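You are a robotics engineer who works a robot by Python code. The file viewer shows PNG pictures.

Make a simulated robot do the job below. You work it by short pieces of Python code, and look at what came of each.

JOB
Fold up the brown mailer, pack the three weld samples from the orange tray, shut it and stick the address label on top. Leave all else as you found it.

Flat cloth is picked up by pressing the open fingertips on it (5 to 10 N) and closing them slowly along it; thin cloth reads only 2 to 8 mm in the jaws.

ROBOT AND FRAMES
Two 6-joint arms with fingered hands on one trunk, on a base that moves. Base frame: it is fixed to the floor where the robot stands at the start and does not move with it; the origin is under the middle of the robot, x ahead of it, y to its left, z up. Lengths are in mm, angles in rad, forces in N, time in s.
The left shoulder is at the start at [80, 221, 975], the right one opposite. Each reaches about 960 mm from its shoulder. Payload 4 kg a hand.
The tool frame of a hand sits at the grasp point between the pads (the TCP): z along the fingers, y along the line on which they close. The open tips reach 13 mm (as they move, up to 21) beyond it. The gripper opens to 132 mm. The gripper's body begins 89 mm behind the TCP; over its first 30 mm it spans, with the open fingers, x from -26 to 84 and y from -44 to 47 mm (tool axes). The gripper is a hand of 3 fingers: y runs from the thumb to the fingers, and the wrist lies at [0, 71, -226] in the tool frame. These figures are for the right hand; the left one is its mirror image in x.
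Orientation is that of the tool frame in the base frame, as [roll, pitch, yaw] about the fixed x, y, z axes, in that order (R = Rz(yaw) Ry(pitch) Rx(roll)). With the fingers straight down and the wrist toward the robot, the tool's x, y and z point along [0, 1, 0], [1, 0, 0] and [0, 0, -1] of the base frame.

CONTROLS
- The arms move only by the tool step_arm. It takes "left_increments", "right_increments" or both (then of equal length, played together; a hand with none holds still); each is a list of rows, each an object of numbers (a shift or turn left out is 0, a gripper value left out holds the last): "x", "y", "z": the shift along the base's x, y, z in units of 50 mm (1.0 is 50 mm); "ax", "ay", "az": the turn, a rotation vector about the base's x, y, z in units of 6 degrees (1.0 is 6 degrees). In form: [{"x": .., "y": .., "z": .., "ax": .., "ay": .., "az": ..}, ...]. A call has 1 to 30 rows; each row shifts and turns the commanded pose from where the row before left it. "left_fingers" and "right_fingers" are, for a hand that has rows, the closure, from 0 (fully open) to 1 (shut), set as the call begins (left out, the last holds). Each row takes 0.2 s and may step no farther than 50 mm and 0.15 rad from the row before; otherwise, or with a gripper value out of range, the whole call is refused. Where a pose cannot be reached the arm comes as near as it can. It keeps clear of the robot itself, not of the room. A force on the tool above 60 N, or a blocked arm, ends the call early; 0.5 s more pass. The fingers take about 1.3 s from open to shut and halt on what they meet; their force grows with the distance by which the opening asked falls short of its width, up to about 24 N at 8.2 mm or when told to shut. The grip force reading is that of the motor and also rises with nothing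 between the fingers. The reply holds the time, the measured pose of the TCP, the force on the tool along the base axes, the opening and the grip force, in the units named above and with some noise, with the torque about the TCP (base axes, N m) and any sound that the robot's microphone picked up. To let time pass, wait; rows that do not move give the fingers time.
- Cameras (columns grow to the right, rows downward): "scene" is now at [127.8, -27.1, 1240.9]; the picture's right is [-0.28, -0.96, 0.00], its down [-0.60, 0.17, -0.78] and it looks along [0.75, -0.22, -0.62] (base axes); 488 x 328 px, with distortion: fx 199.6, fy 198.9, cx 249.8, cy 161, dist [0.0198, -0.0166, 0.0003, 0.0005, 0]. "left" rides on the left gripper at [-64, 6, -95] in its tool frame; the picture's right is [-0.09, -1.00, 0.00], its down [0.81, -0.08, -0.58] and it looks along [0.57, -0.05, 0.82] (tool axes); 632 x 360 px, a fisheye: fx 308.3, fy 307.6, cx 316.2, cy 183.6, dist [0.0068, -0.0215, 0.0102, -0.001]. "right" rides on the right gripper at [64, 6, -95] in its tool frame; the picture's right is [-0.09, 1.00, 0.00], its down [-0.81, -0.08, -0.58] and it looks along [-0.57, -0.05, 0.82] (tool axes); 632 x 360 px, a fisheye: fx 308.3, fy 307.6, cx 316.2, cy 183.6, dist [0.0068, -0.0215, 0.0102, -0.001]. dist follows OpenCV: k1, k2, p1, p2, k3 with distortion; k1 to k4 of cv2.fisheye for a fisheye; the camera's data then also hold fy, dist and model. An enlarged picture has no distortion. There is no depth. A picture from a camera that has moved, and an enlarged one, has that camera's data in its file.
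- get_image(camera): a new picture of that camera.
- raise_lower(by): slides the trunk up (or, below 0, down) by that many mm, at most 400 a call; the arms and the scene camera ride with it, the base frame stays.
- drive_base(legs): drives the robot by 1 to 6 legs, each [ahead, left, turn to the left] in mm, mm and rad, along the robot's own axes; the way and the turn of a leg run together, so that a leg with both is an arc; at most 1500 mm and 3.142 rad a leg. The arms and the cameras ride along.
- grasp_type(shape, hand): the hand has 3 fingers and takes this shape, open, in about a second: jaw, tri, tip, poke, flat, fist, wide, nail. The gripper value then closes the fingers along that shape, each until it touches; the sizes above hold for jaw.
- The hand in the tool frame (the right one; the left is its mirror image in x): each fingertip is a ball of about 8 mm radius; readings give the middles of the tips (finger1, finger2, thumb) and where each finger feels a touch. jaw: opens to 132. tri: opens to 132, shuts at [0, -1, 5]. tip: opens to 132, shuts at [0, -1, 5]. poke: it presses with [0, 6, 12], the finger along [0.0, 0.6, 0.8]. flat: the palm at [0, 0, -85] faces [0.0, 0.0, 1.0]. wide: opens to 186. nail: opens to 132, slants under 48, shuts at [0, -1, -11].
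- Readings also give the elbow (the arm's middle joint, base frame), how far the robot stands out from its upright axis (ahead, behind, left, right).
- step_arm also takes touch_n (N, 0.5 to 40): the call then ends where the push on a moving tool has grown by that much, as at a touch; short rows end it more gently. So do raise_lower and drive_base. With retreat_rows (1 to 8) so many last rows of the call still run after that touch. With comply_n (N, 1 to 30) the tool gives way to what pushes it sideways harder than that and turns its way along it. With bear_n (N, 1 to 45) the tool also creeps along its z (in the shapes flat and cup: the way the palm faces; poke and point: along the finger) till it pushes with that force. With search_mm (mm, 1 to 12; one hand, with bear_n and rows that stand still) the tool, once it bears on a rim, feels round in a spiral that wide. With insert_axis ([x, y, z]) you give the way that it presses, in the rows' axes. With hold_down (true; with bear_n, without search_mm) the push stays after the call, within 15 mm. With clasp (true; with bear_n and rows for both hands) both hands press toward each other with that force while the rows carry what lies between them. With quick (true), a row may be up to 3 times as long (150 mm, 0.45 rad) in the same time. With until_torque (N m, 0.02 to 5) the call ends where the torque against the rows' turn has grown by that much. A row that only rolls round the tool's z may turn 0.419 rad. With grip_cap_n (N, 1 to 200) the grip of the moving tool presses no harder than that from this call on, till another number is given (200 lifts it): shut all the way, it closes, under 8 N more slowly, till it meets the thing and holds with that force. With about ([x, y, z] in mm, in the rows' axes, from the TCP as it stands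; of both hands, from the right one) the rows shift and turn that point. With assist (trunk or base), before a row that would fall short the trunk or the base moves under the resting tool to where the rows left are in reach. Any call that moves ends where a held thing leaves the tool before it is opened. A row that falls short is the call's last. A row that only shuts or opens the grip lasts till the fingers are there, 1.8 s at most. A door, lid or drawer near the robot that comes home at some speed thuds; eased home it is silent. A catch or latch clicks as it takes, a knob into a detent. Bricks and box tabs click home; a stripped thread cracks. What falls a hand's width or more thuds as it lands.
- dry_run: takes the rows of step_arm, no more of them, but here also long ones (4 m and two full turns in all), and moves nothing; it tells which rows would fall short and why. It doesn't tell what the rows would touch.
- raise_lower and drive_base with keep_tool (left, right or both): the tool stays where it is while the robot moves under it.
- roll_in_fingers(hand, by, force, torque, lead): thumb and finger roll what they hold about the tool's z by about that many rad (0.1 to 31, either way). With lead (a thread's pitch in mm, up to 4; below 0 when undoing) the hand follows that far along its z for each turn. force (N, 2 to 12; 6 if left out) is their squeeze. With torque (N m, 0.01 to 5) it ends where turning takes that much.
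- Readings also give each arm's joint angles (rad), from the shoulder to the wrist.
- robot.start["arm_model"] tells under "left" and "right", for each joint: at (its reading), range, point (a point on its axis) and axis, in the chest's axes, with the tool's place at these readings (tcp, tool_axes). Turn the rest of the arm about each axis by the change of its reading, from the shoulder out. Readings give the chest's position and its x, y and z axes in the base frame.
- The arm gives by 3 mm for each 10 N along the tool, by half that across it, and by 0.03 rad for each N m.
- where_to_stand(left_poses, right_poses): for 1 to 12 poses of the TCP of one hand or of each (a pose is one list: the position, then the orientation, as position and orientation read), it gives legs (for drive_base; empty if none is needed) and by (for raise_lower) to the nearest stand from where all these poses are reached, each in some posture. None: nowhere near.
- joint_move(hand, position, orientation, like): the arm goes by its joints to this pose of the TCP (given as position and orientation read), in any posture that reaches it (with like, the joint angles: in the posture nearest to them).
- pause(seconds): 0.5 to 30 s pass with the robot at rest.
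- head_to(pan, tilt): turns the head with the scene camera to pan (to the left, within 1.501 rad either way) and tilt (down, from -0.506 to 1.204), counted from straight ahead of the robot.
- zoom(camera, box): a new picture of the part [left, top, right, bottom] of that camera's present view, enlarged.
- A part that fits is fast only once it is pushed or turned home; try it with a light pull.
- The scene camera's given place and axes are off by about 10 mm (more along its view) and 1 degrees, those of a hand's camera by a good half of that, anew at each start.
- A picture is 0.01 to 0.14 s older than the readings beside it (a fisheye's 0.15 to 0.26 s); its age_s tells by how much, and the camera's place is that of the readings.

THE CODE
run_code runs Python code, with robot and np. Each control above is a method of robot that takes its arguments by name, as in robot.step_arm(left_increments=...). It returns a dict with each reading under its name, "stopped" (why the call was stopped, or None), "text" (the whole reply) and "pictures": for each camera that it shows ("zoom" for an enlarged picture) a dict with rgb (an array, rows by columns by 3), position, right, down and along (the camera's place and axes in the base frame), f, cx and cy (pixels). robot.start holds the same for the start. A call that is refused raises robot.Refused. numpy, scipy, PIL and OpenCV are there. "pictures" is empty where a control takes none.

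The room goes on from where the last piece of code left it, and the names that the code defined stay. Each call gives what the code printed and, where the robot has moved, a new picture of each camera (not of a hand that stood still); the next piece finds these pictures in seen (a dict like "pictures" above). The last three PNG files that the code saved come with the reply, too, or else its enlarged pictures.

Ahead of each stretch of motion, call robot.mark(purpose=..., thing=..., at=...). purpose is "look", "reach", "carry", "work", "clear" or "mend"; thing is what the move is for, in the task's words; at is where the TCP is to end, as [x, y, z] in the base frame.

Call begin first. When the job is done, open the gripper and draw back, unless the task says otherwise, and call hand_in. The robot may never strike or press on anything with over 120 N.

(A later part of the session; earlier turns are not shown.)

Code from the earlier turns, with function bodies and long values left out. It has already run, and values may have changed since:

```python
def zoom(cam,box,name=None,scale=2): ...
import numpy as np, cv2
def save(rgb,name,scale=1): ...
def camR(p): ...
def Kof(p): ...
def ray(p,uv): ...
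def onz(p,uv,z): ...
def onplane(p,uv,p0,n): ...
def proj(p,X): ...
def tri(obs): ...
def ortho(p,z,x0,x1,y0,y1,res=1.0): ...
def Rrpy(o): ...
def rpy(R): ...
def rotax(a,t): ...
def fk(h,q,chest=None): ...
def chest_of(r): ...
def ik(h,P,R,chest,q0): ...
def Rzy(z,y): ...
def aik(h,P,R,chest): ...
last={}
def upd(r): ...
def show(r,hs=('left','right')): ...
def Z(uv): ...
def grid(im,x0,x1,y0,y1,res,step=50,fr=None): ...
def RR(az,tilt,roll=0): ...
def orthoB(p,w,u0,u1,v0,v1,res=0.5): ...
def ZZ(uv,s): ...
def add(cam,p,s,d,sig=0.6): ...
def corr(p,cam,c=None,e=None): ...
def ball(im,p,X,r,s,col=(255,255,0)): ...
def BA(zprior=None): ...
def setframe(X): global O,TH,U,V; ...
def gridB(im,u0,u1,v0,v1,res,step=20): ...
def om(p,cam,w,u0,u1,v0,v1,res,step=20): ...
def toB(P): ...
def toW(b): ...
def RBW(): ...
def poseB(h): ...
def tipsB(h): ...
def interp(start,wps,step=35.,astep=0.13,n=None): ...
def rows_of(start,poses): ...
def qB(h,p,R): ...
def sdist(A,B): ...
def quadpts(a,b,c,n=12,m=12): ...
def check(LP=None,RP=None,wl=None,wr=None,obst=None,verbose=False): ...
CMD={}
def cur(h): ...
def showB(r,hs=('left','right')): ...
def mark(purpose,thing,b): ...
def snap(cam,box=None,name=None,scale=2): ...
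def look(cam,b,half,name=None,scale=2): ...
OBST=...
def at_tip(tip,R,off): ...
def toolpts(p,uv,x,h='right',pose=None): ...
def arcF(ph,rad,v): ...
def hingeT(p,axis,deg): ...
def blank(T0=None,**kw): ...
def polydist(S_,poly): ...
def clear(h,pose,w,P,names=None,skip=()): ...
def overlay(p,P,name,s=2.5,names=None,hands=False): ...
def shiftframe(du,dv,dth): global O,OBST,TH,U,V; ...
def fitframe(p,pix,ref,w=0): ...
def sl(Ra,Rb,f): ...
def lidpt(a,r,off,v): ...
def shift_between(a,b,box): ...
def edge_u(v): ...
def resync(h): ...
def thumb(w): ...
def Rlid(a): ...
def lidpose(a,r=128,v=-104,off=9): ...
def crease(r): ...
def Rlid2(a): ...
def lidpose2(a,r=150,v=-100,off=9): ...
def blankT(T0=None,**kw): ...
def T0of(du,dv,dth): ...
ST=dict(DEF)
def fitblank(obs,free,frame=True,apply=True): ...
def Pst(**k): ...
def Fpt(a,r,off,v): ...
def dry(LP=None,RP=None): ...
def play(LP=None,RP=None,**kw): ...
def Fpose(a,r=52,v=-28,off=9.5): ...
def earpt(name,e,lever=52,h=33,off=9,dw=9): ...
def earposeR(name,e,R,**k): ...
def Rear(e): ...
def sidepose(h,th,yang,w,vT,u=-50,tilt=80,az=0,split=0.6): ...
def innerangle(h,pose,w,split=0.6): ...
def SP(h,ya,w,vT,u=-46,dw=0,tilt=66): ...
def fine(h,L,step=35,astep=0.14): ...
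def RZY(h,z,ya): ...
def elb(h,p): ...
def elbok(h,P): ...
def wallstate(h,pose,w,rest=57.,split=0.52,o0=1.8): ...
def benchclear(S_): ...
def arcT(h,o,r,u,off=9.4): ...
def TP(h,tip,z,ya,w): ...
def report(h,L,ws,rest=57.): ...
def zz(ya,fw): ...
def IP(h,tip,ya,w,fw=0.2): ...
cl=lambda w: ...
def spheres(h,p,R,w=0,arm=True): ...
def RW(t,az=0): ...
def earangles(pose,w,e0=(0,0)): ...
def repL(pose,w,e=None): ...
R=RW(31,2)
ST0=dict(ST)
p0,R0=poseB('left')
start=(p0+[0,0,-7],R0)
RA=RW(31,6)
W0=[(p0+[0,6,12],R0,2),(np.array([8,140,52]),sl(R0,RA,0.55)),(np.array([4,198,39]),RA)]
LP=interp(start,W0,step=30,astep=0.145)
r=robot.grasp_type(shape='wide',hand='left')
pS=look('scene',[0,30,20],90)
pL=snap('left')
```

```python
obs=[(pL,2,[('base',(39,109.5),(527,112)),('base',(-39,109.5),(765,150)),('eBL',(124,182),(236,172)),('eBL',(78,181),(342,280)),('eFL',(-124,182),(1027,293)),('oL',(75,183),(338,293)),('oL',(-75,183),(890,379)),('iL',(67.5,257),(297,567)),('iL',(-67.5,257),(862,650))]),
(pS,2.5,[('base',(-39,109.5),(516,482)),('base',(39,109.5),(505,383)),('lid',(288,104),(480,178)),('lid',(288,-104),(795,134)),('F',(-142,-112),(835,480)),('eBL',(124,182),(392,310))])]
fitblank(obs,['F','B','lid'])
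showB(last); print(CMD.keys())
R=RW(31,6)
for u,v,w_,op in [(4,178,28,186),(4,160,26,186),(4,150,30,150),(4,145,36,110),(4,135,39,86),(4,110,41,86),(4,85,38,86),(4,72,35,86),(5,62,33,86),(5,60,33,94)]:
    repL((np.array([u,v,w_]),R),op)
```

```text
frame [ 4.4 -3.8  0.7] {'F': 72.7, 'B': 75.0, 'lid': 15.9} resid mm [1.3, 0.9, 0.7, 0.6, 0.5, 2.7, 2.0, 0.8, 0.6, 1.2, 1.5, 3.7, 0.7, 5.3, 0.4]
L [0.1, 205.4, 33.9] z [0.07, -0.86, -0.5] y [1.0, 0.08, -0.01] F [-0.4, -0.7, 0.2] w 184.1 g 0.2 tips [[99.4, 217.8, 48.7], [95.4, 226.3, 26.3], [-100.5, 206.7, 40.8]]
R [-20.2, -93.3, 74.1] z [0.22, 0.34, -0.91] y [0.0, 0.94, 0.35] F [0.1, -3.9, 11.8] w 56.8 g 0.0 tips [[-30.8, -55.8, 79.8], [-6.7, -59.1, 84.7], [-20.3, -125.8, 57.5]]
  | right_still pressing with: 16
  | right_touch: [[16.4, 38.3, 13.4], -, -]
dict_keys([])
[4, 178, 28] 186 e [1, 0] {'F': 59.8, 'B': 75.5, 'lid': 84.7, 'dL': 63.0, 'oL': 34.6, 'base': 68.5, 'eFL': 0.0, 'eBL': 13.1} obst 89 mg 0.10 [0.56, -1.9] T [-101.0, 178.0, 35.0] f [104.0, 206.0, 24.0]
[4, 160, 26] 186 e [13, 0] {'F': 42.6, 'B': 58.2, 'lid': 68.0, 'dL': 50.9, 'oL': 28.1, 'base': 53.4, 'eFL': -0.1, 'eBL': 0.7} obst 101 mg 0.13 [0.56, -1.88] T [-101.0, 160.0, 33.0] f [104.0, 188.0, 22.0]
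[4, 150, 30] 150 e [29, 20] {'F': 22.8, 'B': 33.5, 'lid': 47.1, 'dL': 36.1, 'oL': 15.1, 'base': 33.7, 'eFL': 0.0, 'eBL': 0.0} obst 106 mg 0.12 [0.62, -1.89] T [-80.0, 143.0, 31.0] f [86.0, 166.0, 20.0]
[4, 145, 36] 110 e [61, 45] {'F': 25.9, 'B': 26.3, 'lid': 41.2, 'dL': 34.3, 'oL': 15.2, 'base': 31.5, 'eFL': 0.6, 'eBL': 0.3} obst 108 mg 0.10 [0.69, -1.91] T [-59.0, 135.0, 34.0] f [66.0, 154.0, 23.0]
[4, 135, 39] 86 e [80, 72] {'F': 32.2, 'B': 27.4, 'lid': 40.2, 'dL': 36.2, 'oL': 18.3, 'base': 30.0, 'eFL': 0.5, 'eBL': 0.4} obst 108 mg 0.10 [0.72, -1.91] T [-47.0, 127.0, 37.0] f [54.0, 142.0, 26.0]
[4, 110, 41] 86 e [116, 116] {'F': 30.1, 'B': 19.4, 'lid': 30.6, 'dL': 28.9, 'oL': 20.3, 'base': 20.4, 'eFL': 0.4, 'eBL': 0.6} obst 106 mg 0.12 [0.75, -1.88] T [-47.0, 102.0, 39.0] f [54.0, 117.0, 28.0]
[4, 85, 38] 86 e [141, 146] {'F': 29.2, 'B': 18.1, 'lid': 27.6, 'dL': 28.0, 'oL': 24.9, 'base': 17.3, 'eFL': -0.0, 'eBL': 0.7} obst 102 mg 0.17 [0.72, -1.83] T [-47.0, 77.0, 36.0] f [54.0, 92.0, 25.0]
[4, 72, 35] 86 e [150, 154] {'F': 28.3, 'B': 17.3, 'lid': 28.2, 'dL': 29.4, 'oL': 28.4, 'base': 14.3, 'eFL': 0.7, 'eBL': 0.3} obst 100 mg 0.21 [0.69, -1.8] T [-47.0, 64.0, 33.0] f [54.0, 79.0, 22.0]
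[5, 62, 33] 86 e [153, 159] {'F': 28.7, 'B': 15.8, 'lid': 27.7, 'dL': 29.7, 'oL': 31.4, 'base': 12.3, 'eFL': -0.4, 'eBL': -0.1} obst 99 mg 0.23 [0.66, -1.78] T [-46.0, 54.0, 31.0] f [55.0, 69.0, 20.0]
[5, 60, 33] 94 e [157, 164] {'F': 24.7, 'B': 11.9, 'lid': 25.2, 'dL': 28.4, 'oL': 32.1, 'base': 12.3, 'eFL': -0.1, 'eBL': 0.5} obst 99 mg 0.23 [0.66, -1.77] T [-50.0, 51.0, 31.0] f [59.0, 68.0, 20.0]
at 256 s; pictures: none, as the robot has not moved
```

```python
clw=lambda w:1-w/186.
R=RW(31,6)
mark('work','left ears of the mailer',[2,63,34])
LP=fine('left',[((1,180,30),R),((2,163,27),R)],step=22); assert dry(LP+[(np.array([2,138,38.]),R),(np.array([2,63,34.]),R)])
r=play(LP,None,quiet=True)
r=play(fine('left',[((2,156,29),R,2),((2,147,34),R,2),((2,122,40),R,3)]),None,lf=clw(88)); print(r['left_fingertips'])
pL=snap('left'); e=earangles(poseB('left'),r['left_gripper_width']); print(e); overlay(pL,Pst(eFL=e[0],eBL=e[1]),'c.png',2)
pS=look('scene',[0,30,20],90); overlay(pS,Pst(eFL=e[0],eBL=e[1]),'a.png',2.5)
```

```text
L [-0.3, 122.2, 41.4] z [0.09, -0.85, -0.51] y [0.99, 0.1, -0.0] F [-1.0, 2.6, 0.7] w 170.9 g 5.3 tips [[92.7, 132.8, 54.7], [78.6, 135.8, 30.4], [-97.8, 120.7, 47.2]]
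  | left_touch: [-, [9.4, 58.4, -44.6], [-3.1, -68.1, -38.8]]
  | right_still pressing with: 16
  | right_touch: [[15.9, 37.3, 15.3], -, -]
[[-11.3, 93.5, -7.8], [11.9, 79.9, 0.8], [-0.1, -97.2, -10.1]]
[np.float64(39.0), np.float64(30.0)]
at 259 s; pictures: scene, left, c.png, a.png
```

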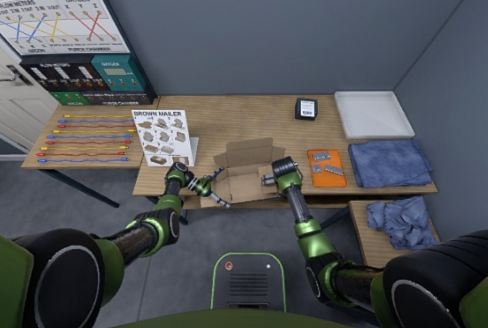

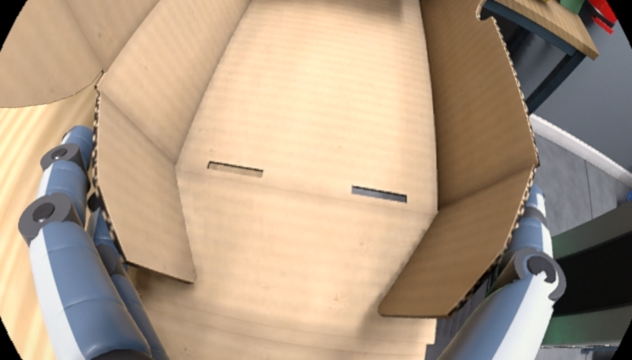

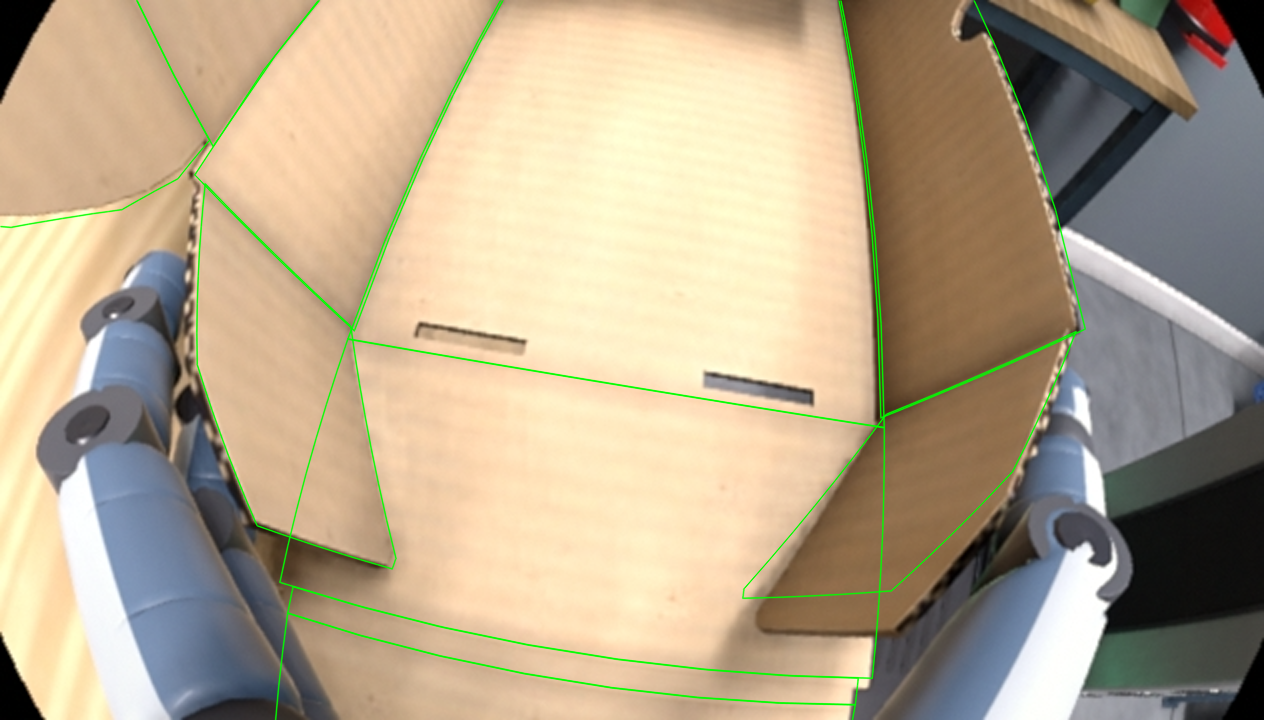

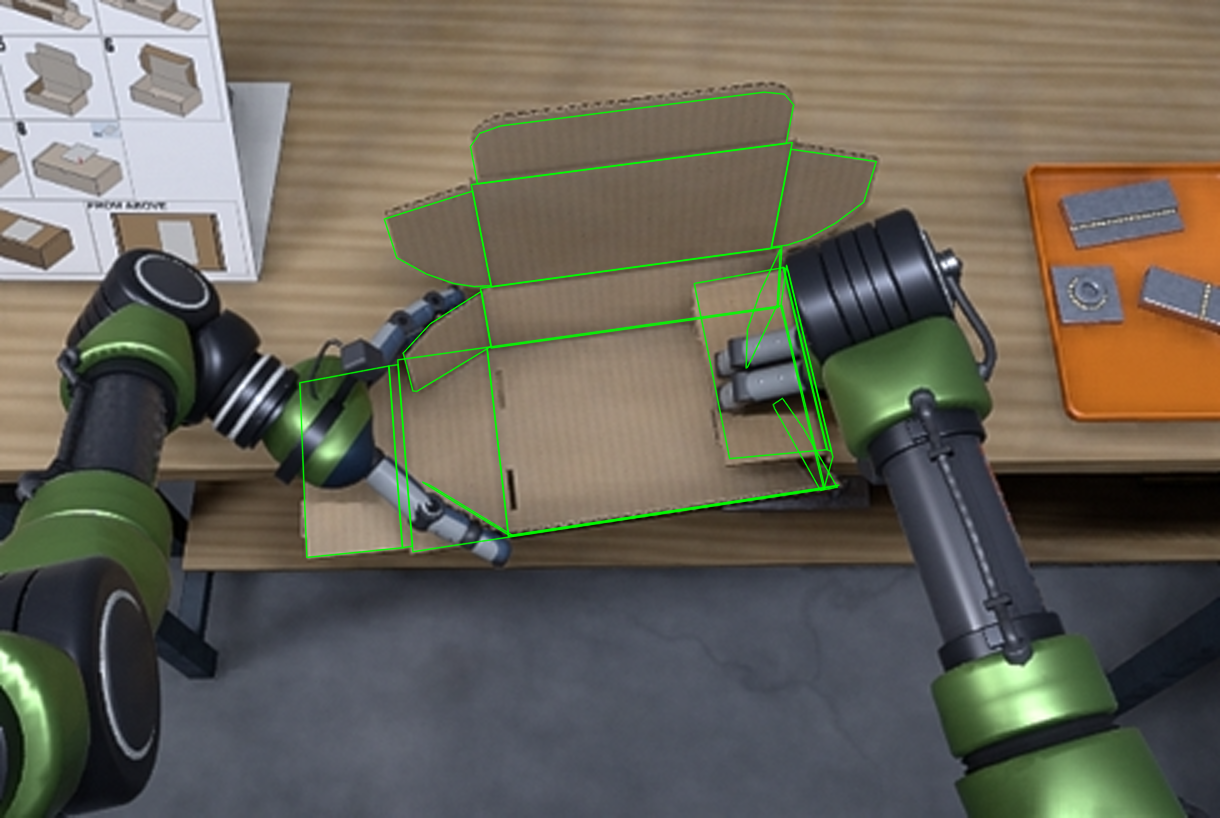

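```python
r=robot.get_image(camera='left'); print(r['text'][:1500])
```

```text
taken
at 259 s; pictures: none, as the robot has not moved
```

```python
r=play(fine('left',[((2,150,34),R,4)]),None,lf=clw(80),still=2); print(r['left_fingertips'])
pL=snap('left'); e=earangles(poseB('left'),r['left_gripper_width']); print(e); overlay(pL,Pst(eFL=e[0],eBL=e[1]),'c.png',2)
```

```text
L [2.4, 147.4, 34.3] z [0.09, -0.85, -0.51] y [0.99, 0.1, -0.0] F [-0.2, 1.5, -0.5] w 117.1 g 10.8 tips [[65.5, 140.4, 40.5], [50.1, 153.1, 20.6], [-59.7, 134.9, 30.8]]
  | left_mean force: [-0.61, 0.63, 0.43]
  | left_touch: [[-14.8, 56.8, 10.4], [8.8, 42.2, 9.2], [-3.8, -60.3, 13.2]]
  | right_mean force: [-1.6, 2.64, 15.14]
  | right_still pressing with: 16
  | right_touch: [[16.2, 36.8, 14.2], -, -]
[[-12.5, 62.0, 8.3], [12.0, 48.1, 6.3], [0.2, -63.1, 7.2]]
[np.float64(53.0), np.float64(39.0)]
at 262 s; pictures: scene, left, c.png
```

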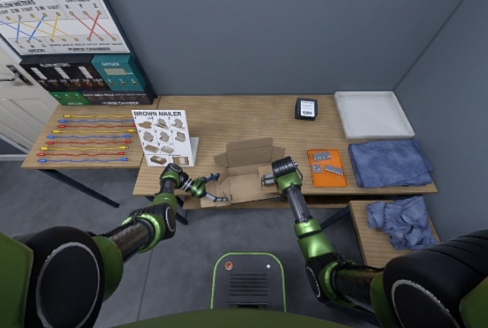

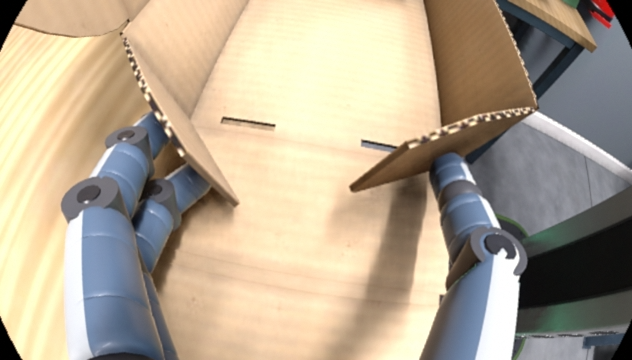

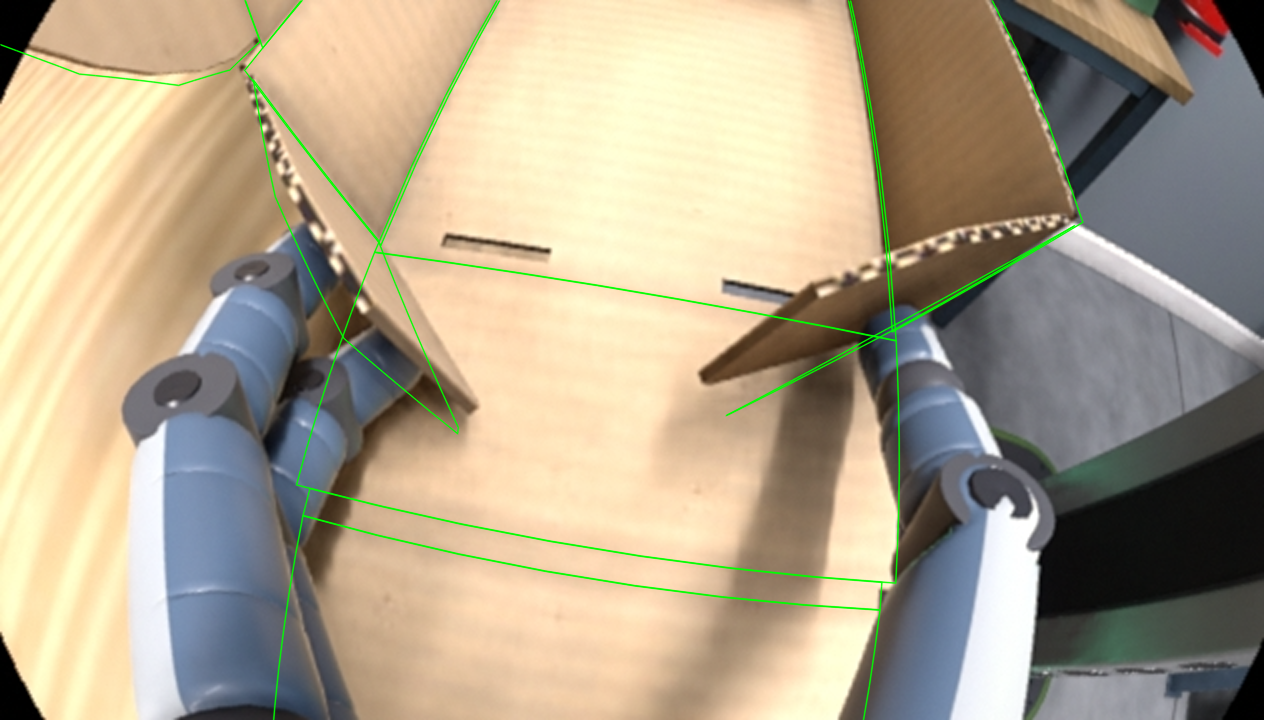

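```python
r=play(fine('left',[((2,144,36),R,4),((2,130,39),R,3),((2,105,41),R,3)]),None); print(r['left_fingertips'])
pL=snap('left'); e=earangles(poseB('left'),r['left_gripper_width']); print(e); overlay(pL,Pst(eFL=e[0],eBL=e[1]),'c.png',2)
```

```text
L [1.9, 101.5, 43.4] z [0.09, -0.85, -0.51] y [0.99, 0.1, -0.01] F [-0.1, 0.9, 0.7] w 67.2 g 2.5 tips [[44.4, 95.5, 50.6], [44.3, 107.3, 30.1], [-39.8, 93.9, 41.6]]
  | left_touch: [[-16.0, 43.4, 15.2], -, [-5.3, -45.7, 13.7]]
  | right_still pressing with: 16
  | right_touch: [[16.2, 35.5, 13.6], -, -]
[[-11.7, 41.7, 5.1], [11.9, 42.9, 5.5], [0.2, -42.2, 3.8]]
[np.float64(120.0), np.float64(120.0)]
at 265 s; pictures: scene, left, c.png
```

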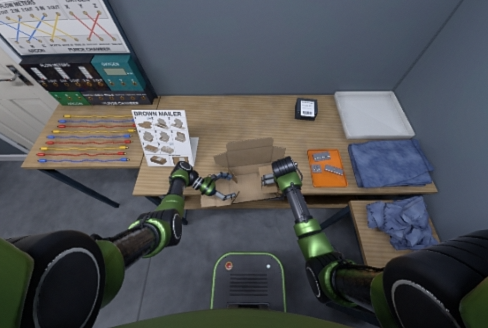

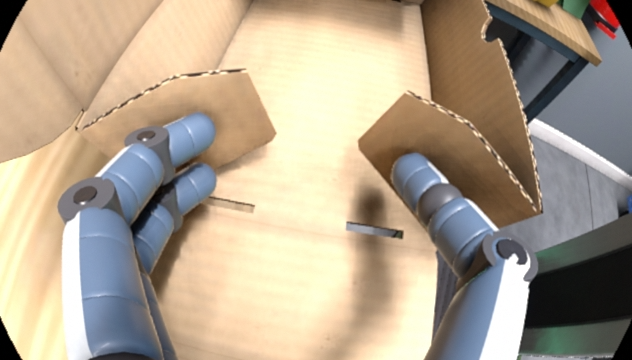

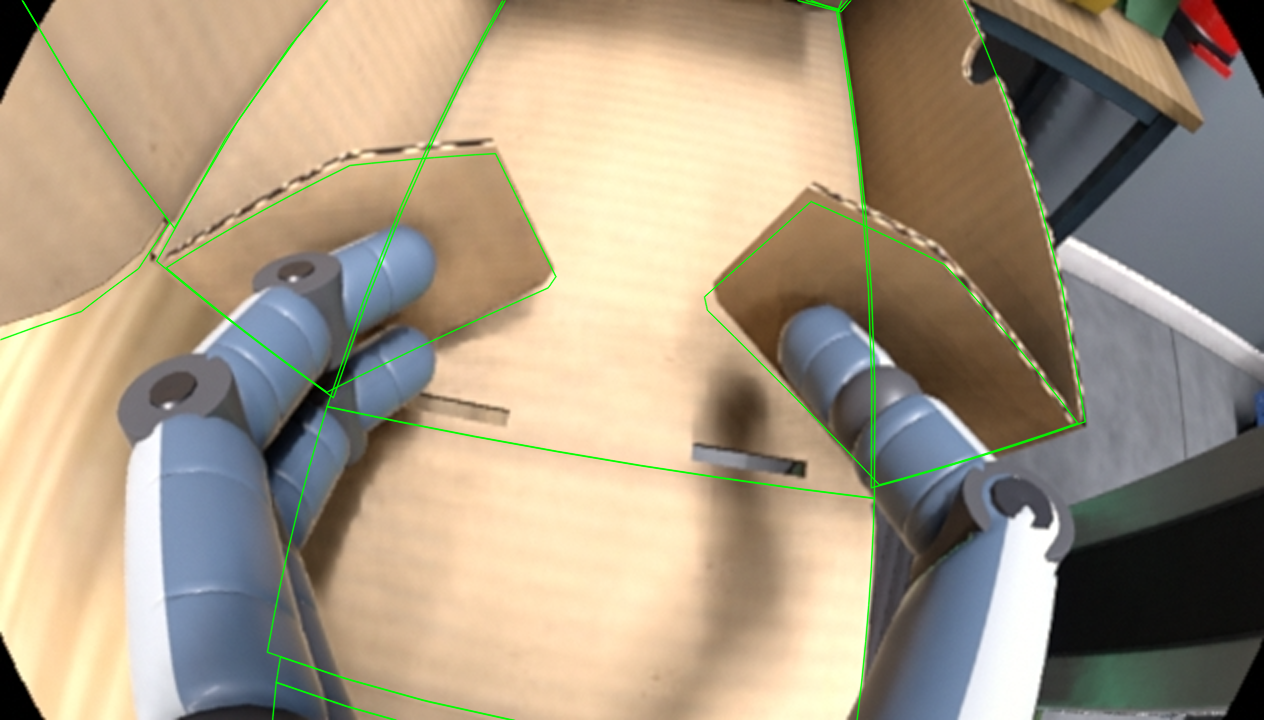

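```python
resync('left')
for u,v,w_,op in [(0,70,36,90),(-1,66,35,90),(0,62,35,90)]: repL((np.array([u,v,w_]),R),op)
r=play(fine('left',[((1,85,39),R,2),((-1,67,35),R,3)]),None,lf=0.46); print(r['left_fingertips'])
pL=snap('left'); e=earangles(poseB('left'),r['left_gripper_width']); print(e); overlay(pL,Pst(eFL=e[0],eBL=e[1]),'c.png',2)
pS=look('scene',[0,30,20],70); overlay(pS,Pst(eFL=e[0],eBL=e[1]),'a.png',2.5)
```

```text
resync left [-0.1 -3.5  2.4]
[0, 70, 36] 90 e [155, 153] {'F': 22.8, 'B': 19.5, 'lid': 30.5, 'dL': 32.5, 'oL': 30.1, 'base': 15.3, 'eFL': 0.0, 'eBL': 0.4} obst 105 mg 0.20 [0.72, -1.81] T [-53.0, 61.0, 34.0] f [52.0, 78.0, 23.0]
[-1, 66, 35] 90 e [158, 154] {'F': 21.6, 'B': 20.2, 'lid': 31.7, 'dL': 34.1, 'oL': 30.9, 'base': 14.3, 'eFL': 0.5, 'eBL': 0.3} obst 105 mg 0.21 [0.72, -1.8] T [-54.0, 57.0, 33.0] f [51.0, 74.0, 22.0]
[0, 62, 35] 90 e [158, 156] {'F': 22.5, 'B': 19.2, 'lid': 30.8, 'dL': 33.7, 'oL': 33.0, 'base': 14.3, 'eFL': -0.2, 'eBL': -0.1} obst 105 mg 0.22 [0.71, -1.79] T [-53.0, 53.0, 33.0] f [52.0, 70.0, 22.0]
L [-1.4, 66.4, 33.5] z [0.09, -0.85, -0.51] y [0.99, 0.11, -0.01] F [0.1, 1.4, 0.0] w 85.3 g 4.8 tips [[49.1, 60.5, 40.2], [46.5, 72.0, 19.3], [-47.2, 56.6, 31.7]]
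  | left_touch: [[-12.3, 55.7, 11.0], -, [-0.5, -54.6, 8.8]]
  | right_still pressing with: 16
  | right_touch: [[16.7, 36.2, 14.2], -, -]
[[-11.8, 49.5, 6.0], [12.2, 48.3, 6.6], [-0.6, -46.6, 5.3]]
[np.float64(156.0), np.float64(152.0)]
at 268 s; pictures: scene, left, c.png, a.png
```

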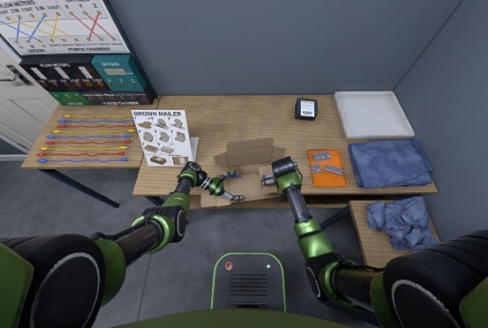

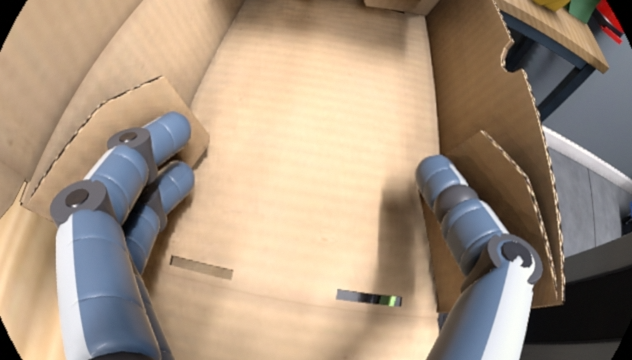

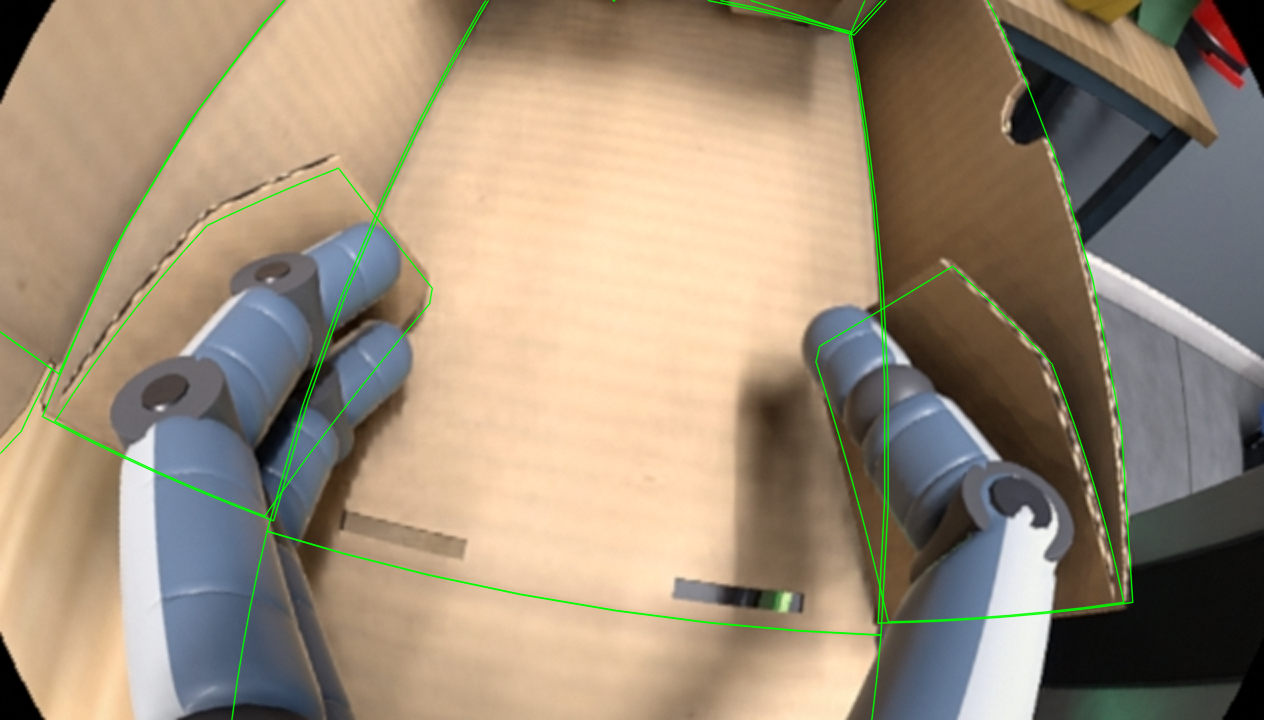

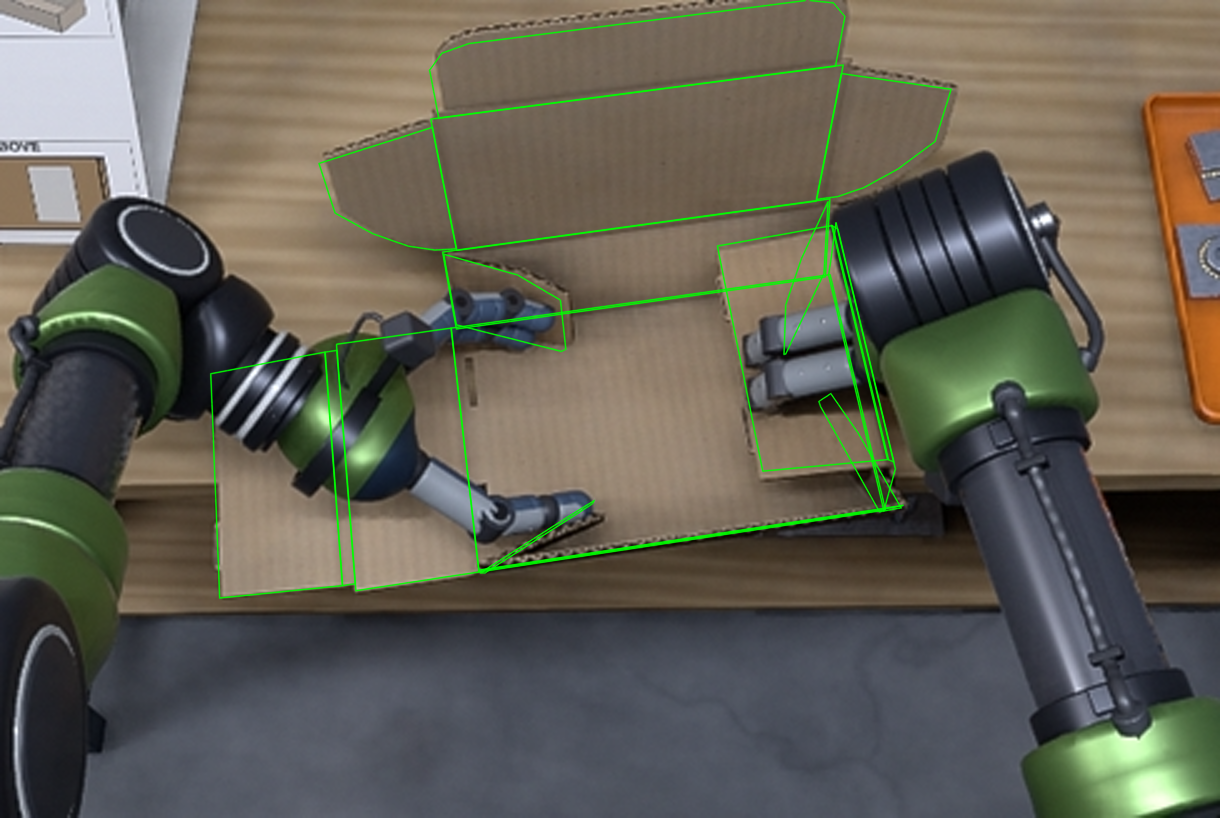

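```python
resync('left'); RC=RW(31,2)
mark('clear','left ears of the mailer',[2,141,30])
LP=fine('left',[((2,64,34),R),((2,85,38),R),((2,112,39),R),((2,141,32),sl(R,RC,0.6))],step=22); assert dry(LP+[(np.array([2,136,27.]),RC),(np.array([1,90,26.]),RC)])
r=play(LP,None,quiet=True)
mark('reach','front and back walls of the mailer',[1,92,26])
r=play(fine('left',[((2,141,30),RC,4),((2,128,27),RC,2)]),None,lf=0.0); print(r['left_fingertips'])
ST.update(eFL=84,eBL=84)
pL=snap('left'); overlay(pL,Pst(),'c.png',2)
pS=look('scene',[0,30,20],70); overlay(pS,Pst(),'a.png',2.5)
```

```text
L [2.7, 129.4, 24.8] z [0.03, -0.86, -0.51] y [1.0, 0.04, -0.01] F [-0.6, 1.1, -0.3] w 185.8 g 0.0 tips [[105.2, 138.0, 40.6], [104.9, 150.3, 20.7], [-100.2, 138.3, 33.2]]
  | right_still pressing with: 16
  | right_touch: [[15.6, 36.7, 13.7], -, -]
[[-11.6, 102.6, -12.5], [11.8, 102.9, -12.9], [-0.2, -102.6, -14.9]]
at 271 s; pictures: scene, left, c.png, a.png
```

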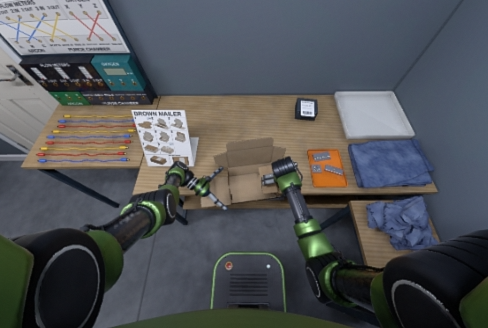

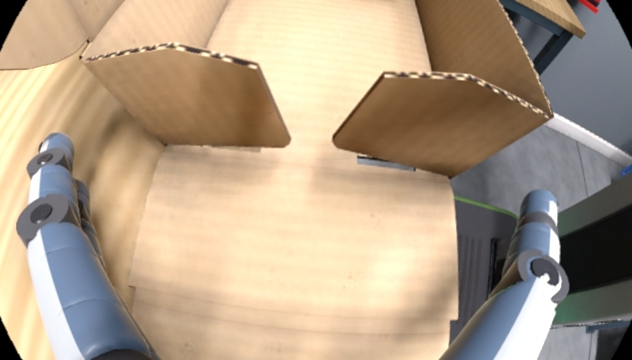

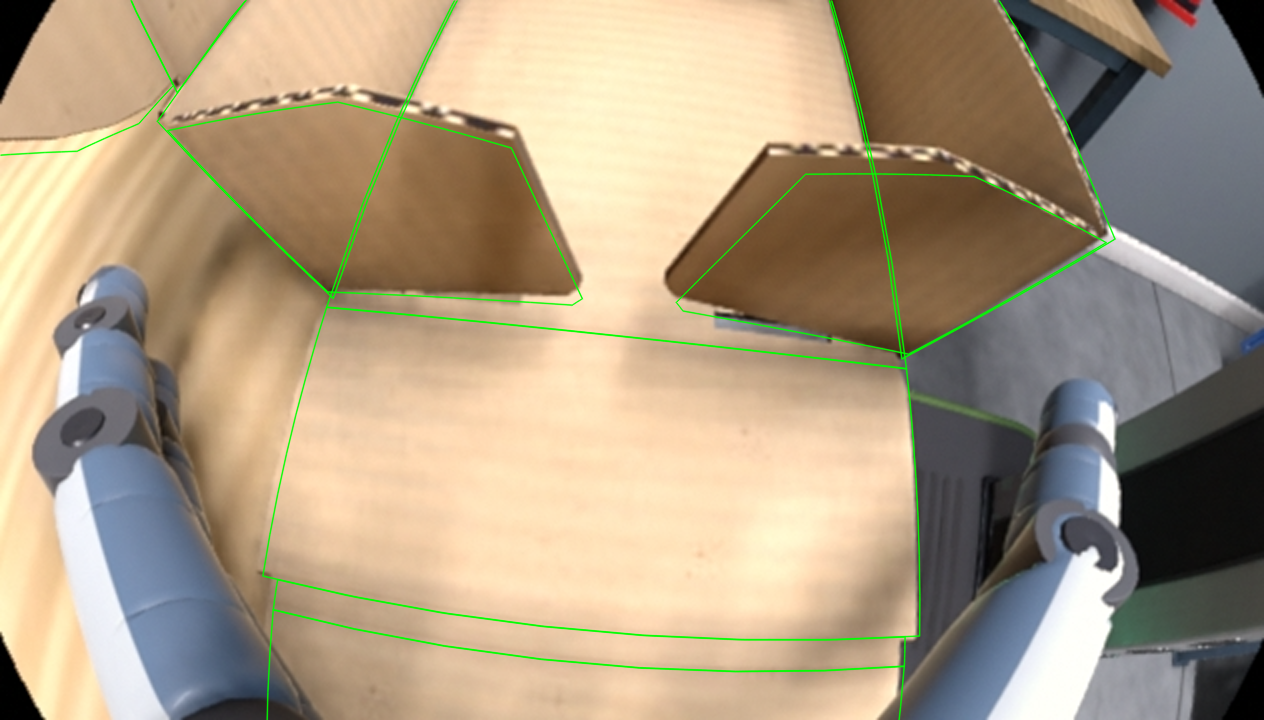

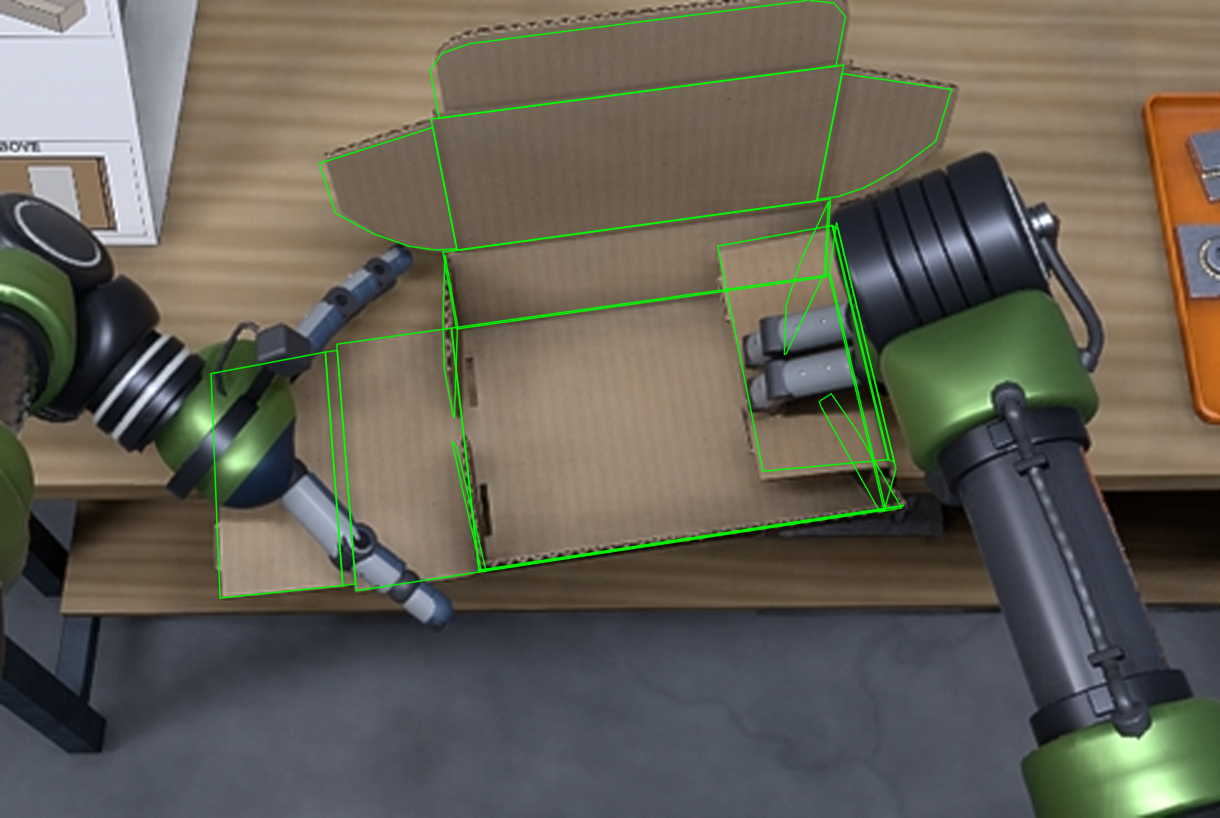

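```python
resync('left'); ST.update(eFL=88,eBL=86)
r=play(fine('left',[((1,100,27),RC,3)]),None,quiet=True)
mark('work','squeeze the front and back walls upright',[0,97,27])
r=play(fine('left',[((0,97,27),RC,4)]),None,lf=0.12,grip_cap_n=10); print(r['left_fingertips'])
pL=snap('left'); overlay(pL,Pst(),'c.png',2)
pS=look('scene',[0,0,20],70); overlay(pS,Pst(),'a.png',2.5)
```

```text
resync left [ 0.7  1.4 -2.2]
L [0.1, 97.6, 28.2] z [0.03, -0.86, -0.51] y [1.0, 0.03, -0.01] F [-0.4, 6.2, 0.8] w 178.2 g 5.2 tips [[99.0, 103.4, 43.0], [94.7, 112.3, 20.9], [-97.7, 104.2, 34.7]]
  | left_touch: [[-13.9, 88.8, -16.9], -, [-4.1, -84.8, -20.9]]
  | right_still pressing with: 16
  | right_touch: [[16.2, 36.3, 15.2], -, -]
[[-11.9, 99.0, -9.9], [11.7, 95.1, -6.4], [-0.1, -97.6, -11.5]]
at 274 s; pictures: scene, left, c.png, a.png
```

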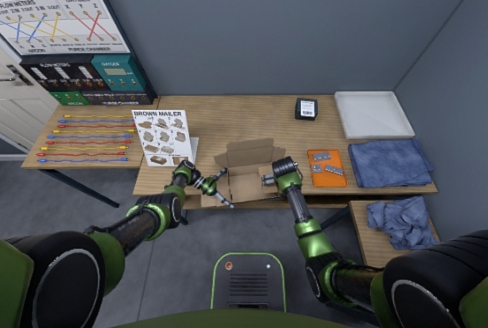

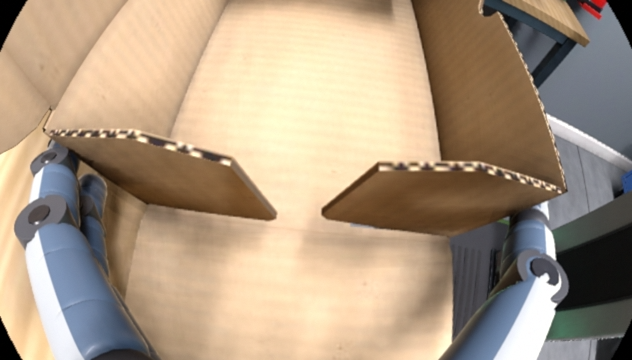

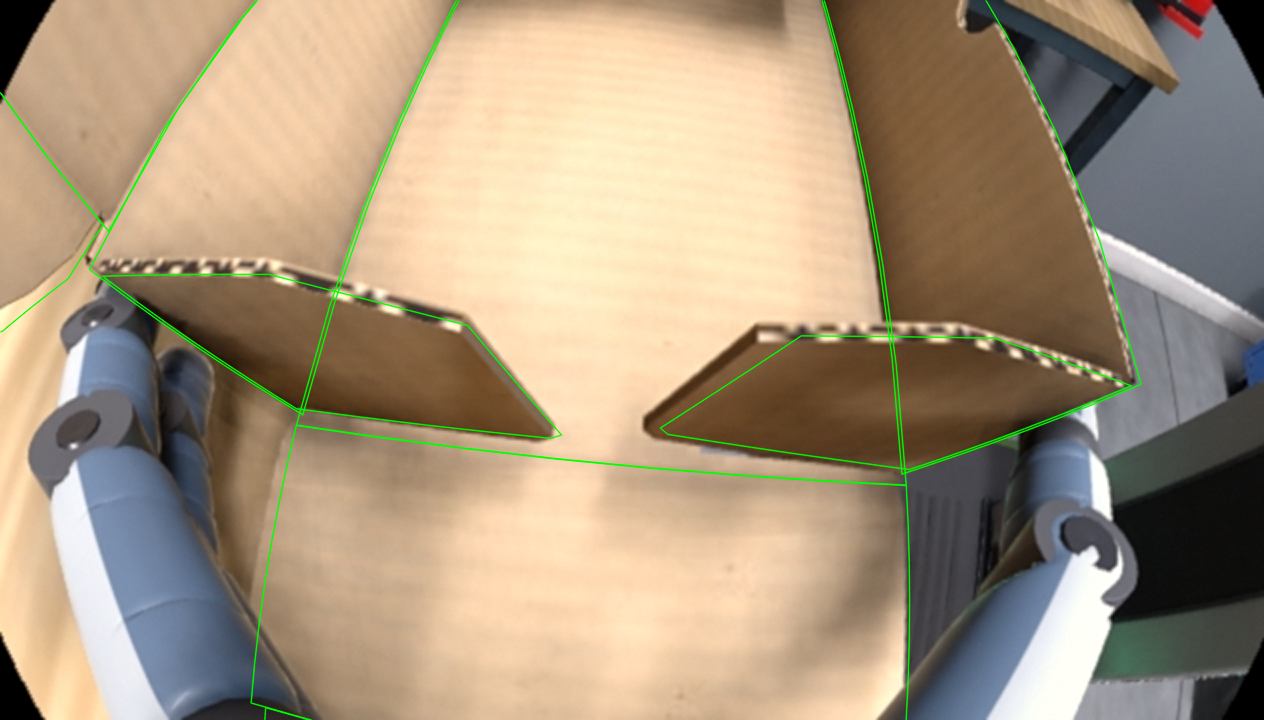

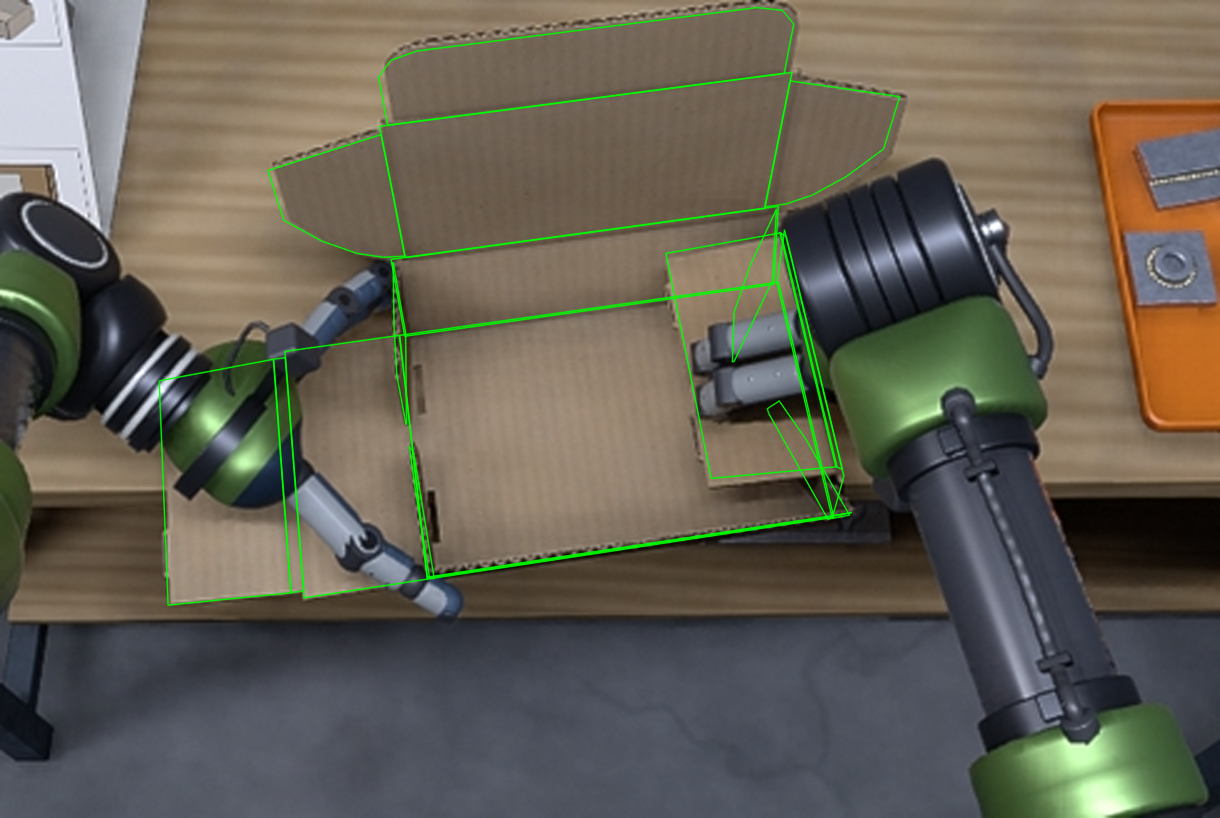

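```python
p,Rr=poseB('right'); CMD['right']=(p+[0,0,-8],Rr)
T1=IP('right',(-19,124.8,50),138,57,0.3)
mark('mend','lift the right inner wall off its ears',T1[0])
r=play(None,fine('right',[(*T1,5)]),still=2); showB(r,('left',)); print(r['left_fingertips'])
pL=snap('left'); overlay(pL,Pst(),'c.png',2)
pS=look('scene',[0,0,20],70); overlay(pS,Pst(),'a.png',2.5)
pR=snap('right'); overlay(pR,Pst(),'b.png',2)
```

```text
R [-20.2, -102.6, 77.7] z [0.3, 0.62, -0.72] y [0.0, 0.76, 0.65] F [0.2, -3.2, 0.3] w 56.9 g 0.1 tips [[-29.9, -69.8, 95.6], [-6.5, -74.9, 100.4], [-19.6, -128.2, 49.6]]
  | left_mean force: [-1.17, 2.9, 1.03]
  | left_touch: [[-13.3, 85.1, -14.7], -, [-3.3, -81.9, -18.4]]
  | right_mean force: [0.82, -2.99, 0.06]
  | right_touch: [-, -, [0.2, -32.0, 9.0]]
L [0.8, 95.3, 26.5] z [0.03, -0.86, -0.51] y [1.0, 0.03, -0.01] F [-0.6, 3.4, 1.4] w 167.2 g 4.6 tips [[94.8, 99.1, 40.5], [90.7, 109.1, 18.9], [-93.8, 100.4, 31.5]]
  | left_mean force: [-1.17, 2.9, 1.03]
  | left_touch: [[-13.3, 85.1, -14.7], -, [-3.3, -81.9, -18.4]]
  | right_mean force: [0.82, -2.99, 0.06]
  | right_touch: [-, -, [0.2, -32.0, 9.0]]
[[-12.2, 93.9, -7.9], [11.6, 90.3, -5.6], [0.4, -94.4, -9.4]]
at 276 s; pictures: scene, right, left, c.png, a.png, b.png
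```

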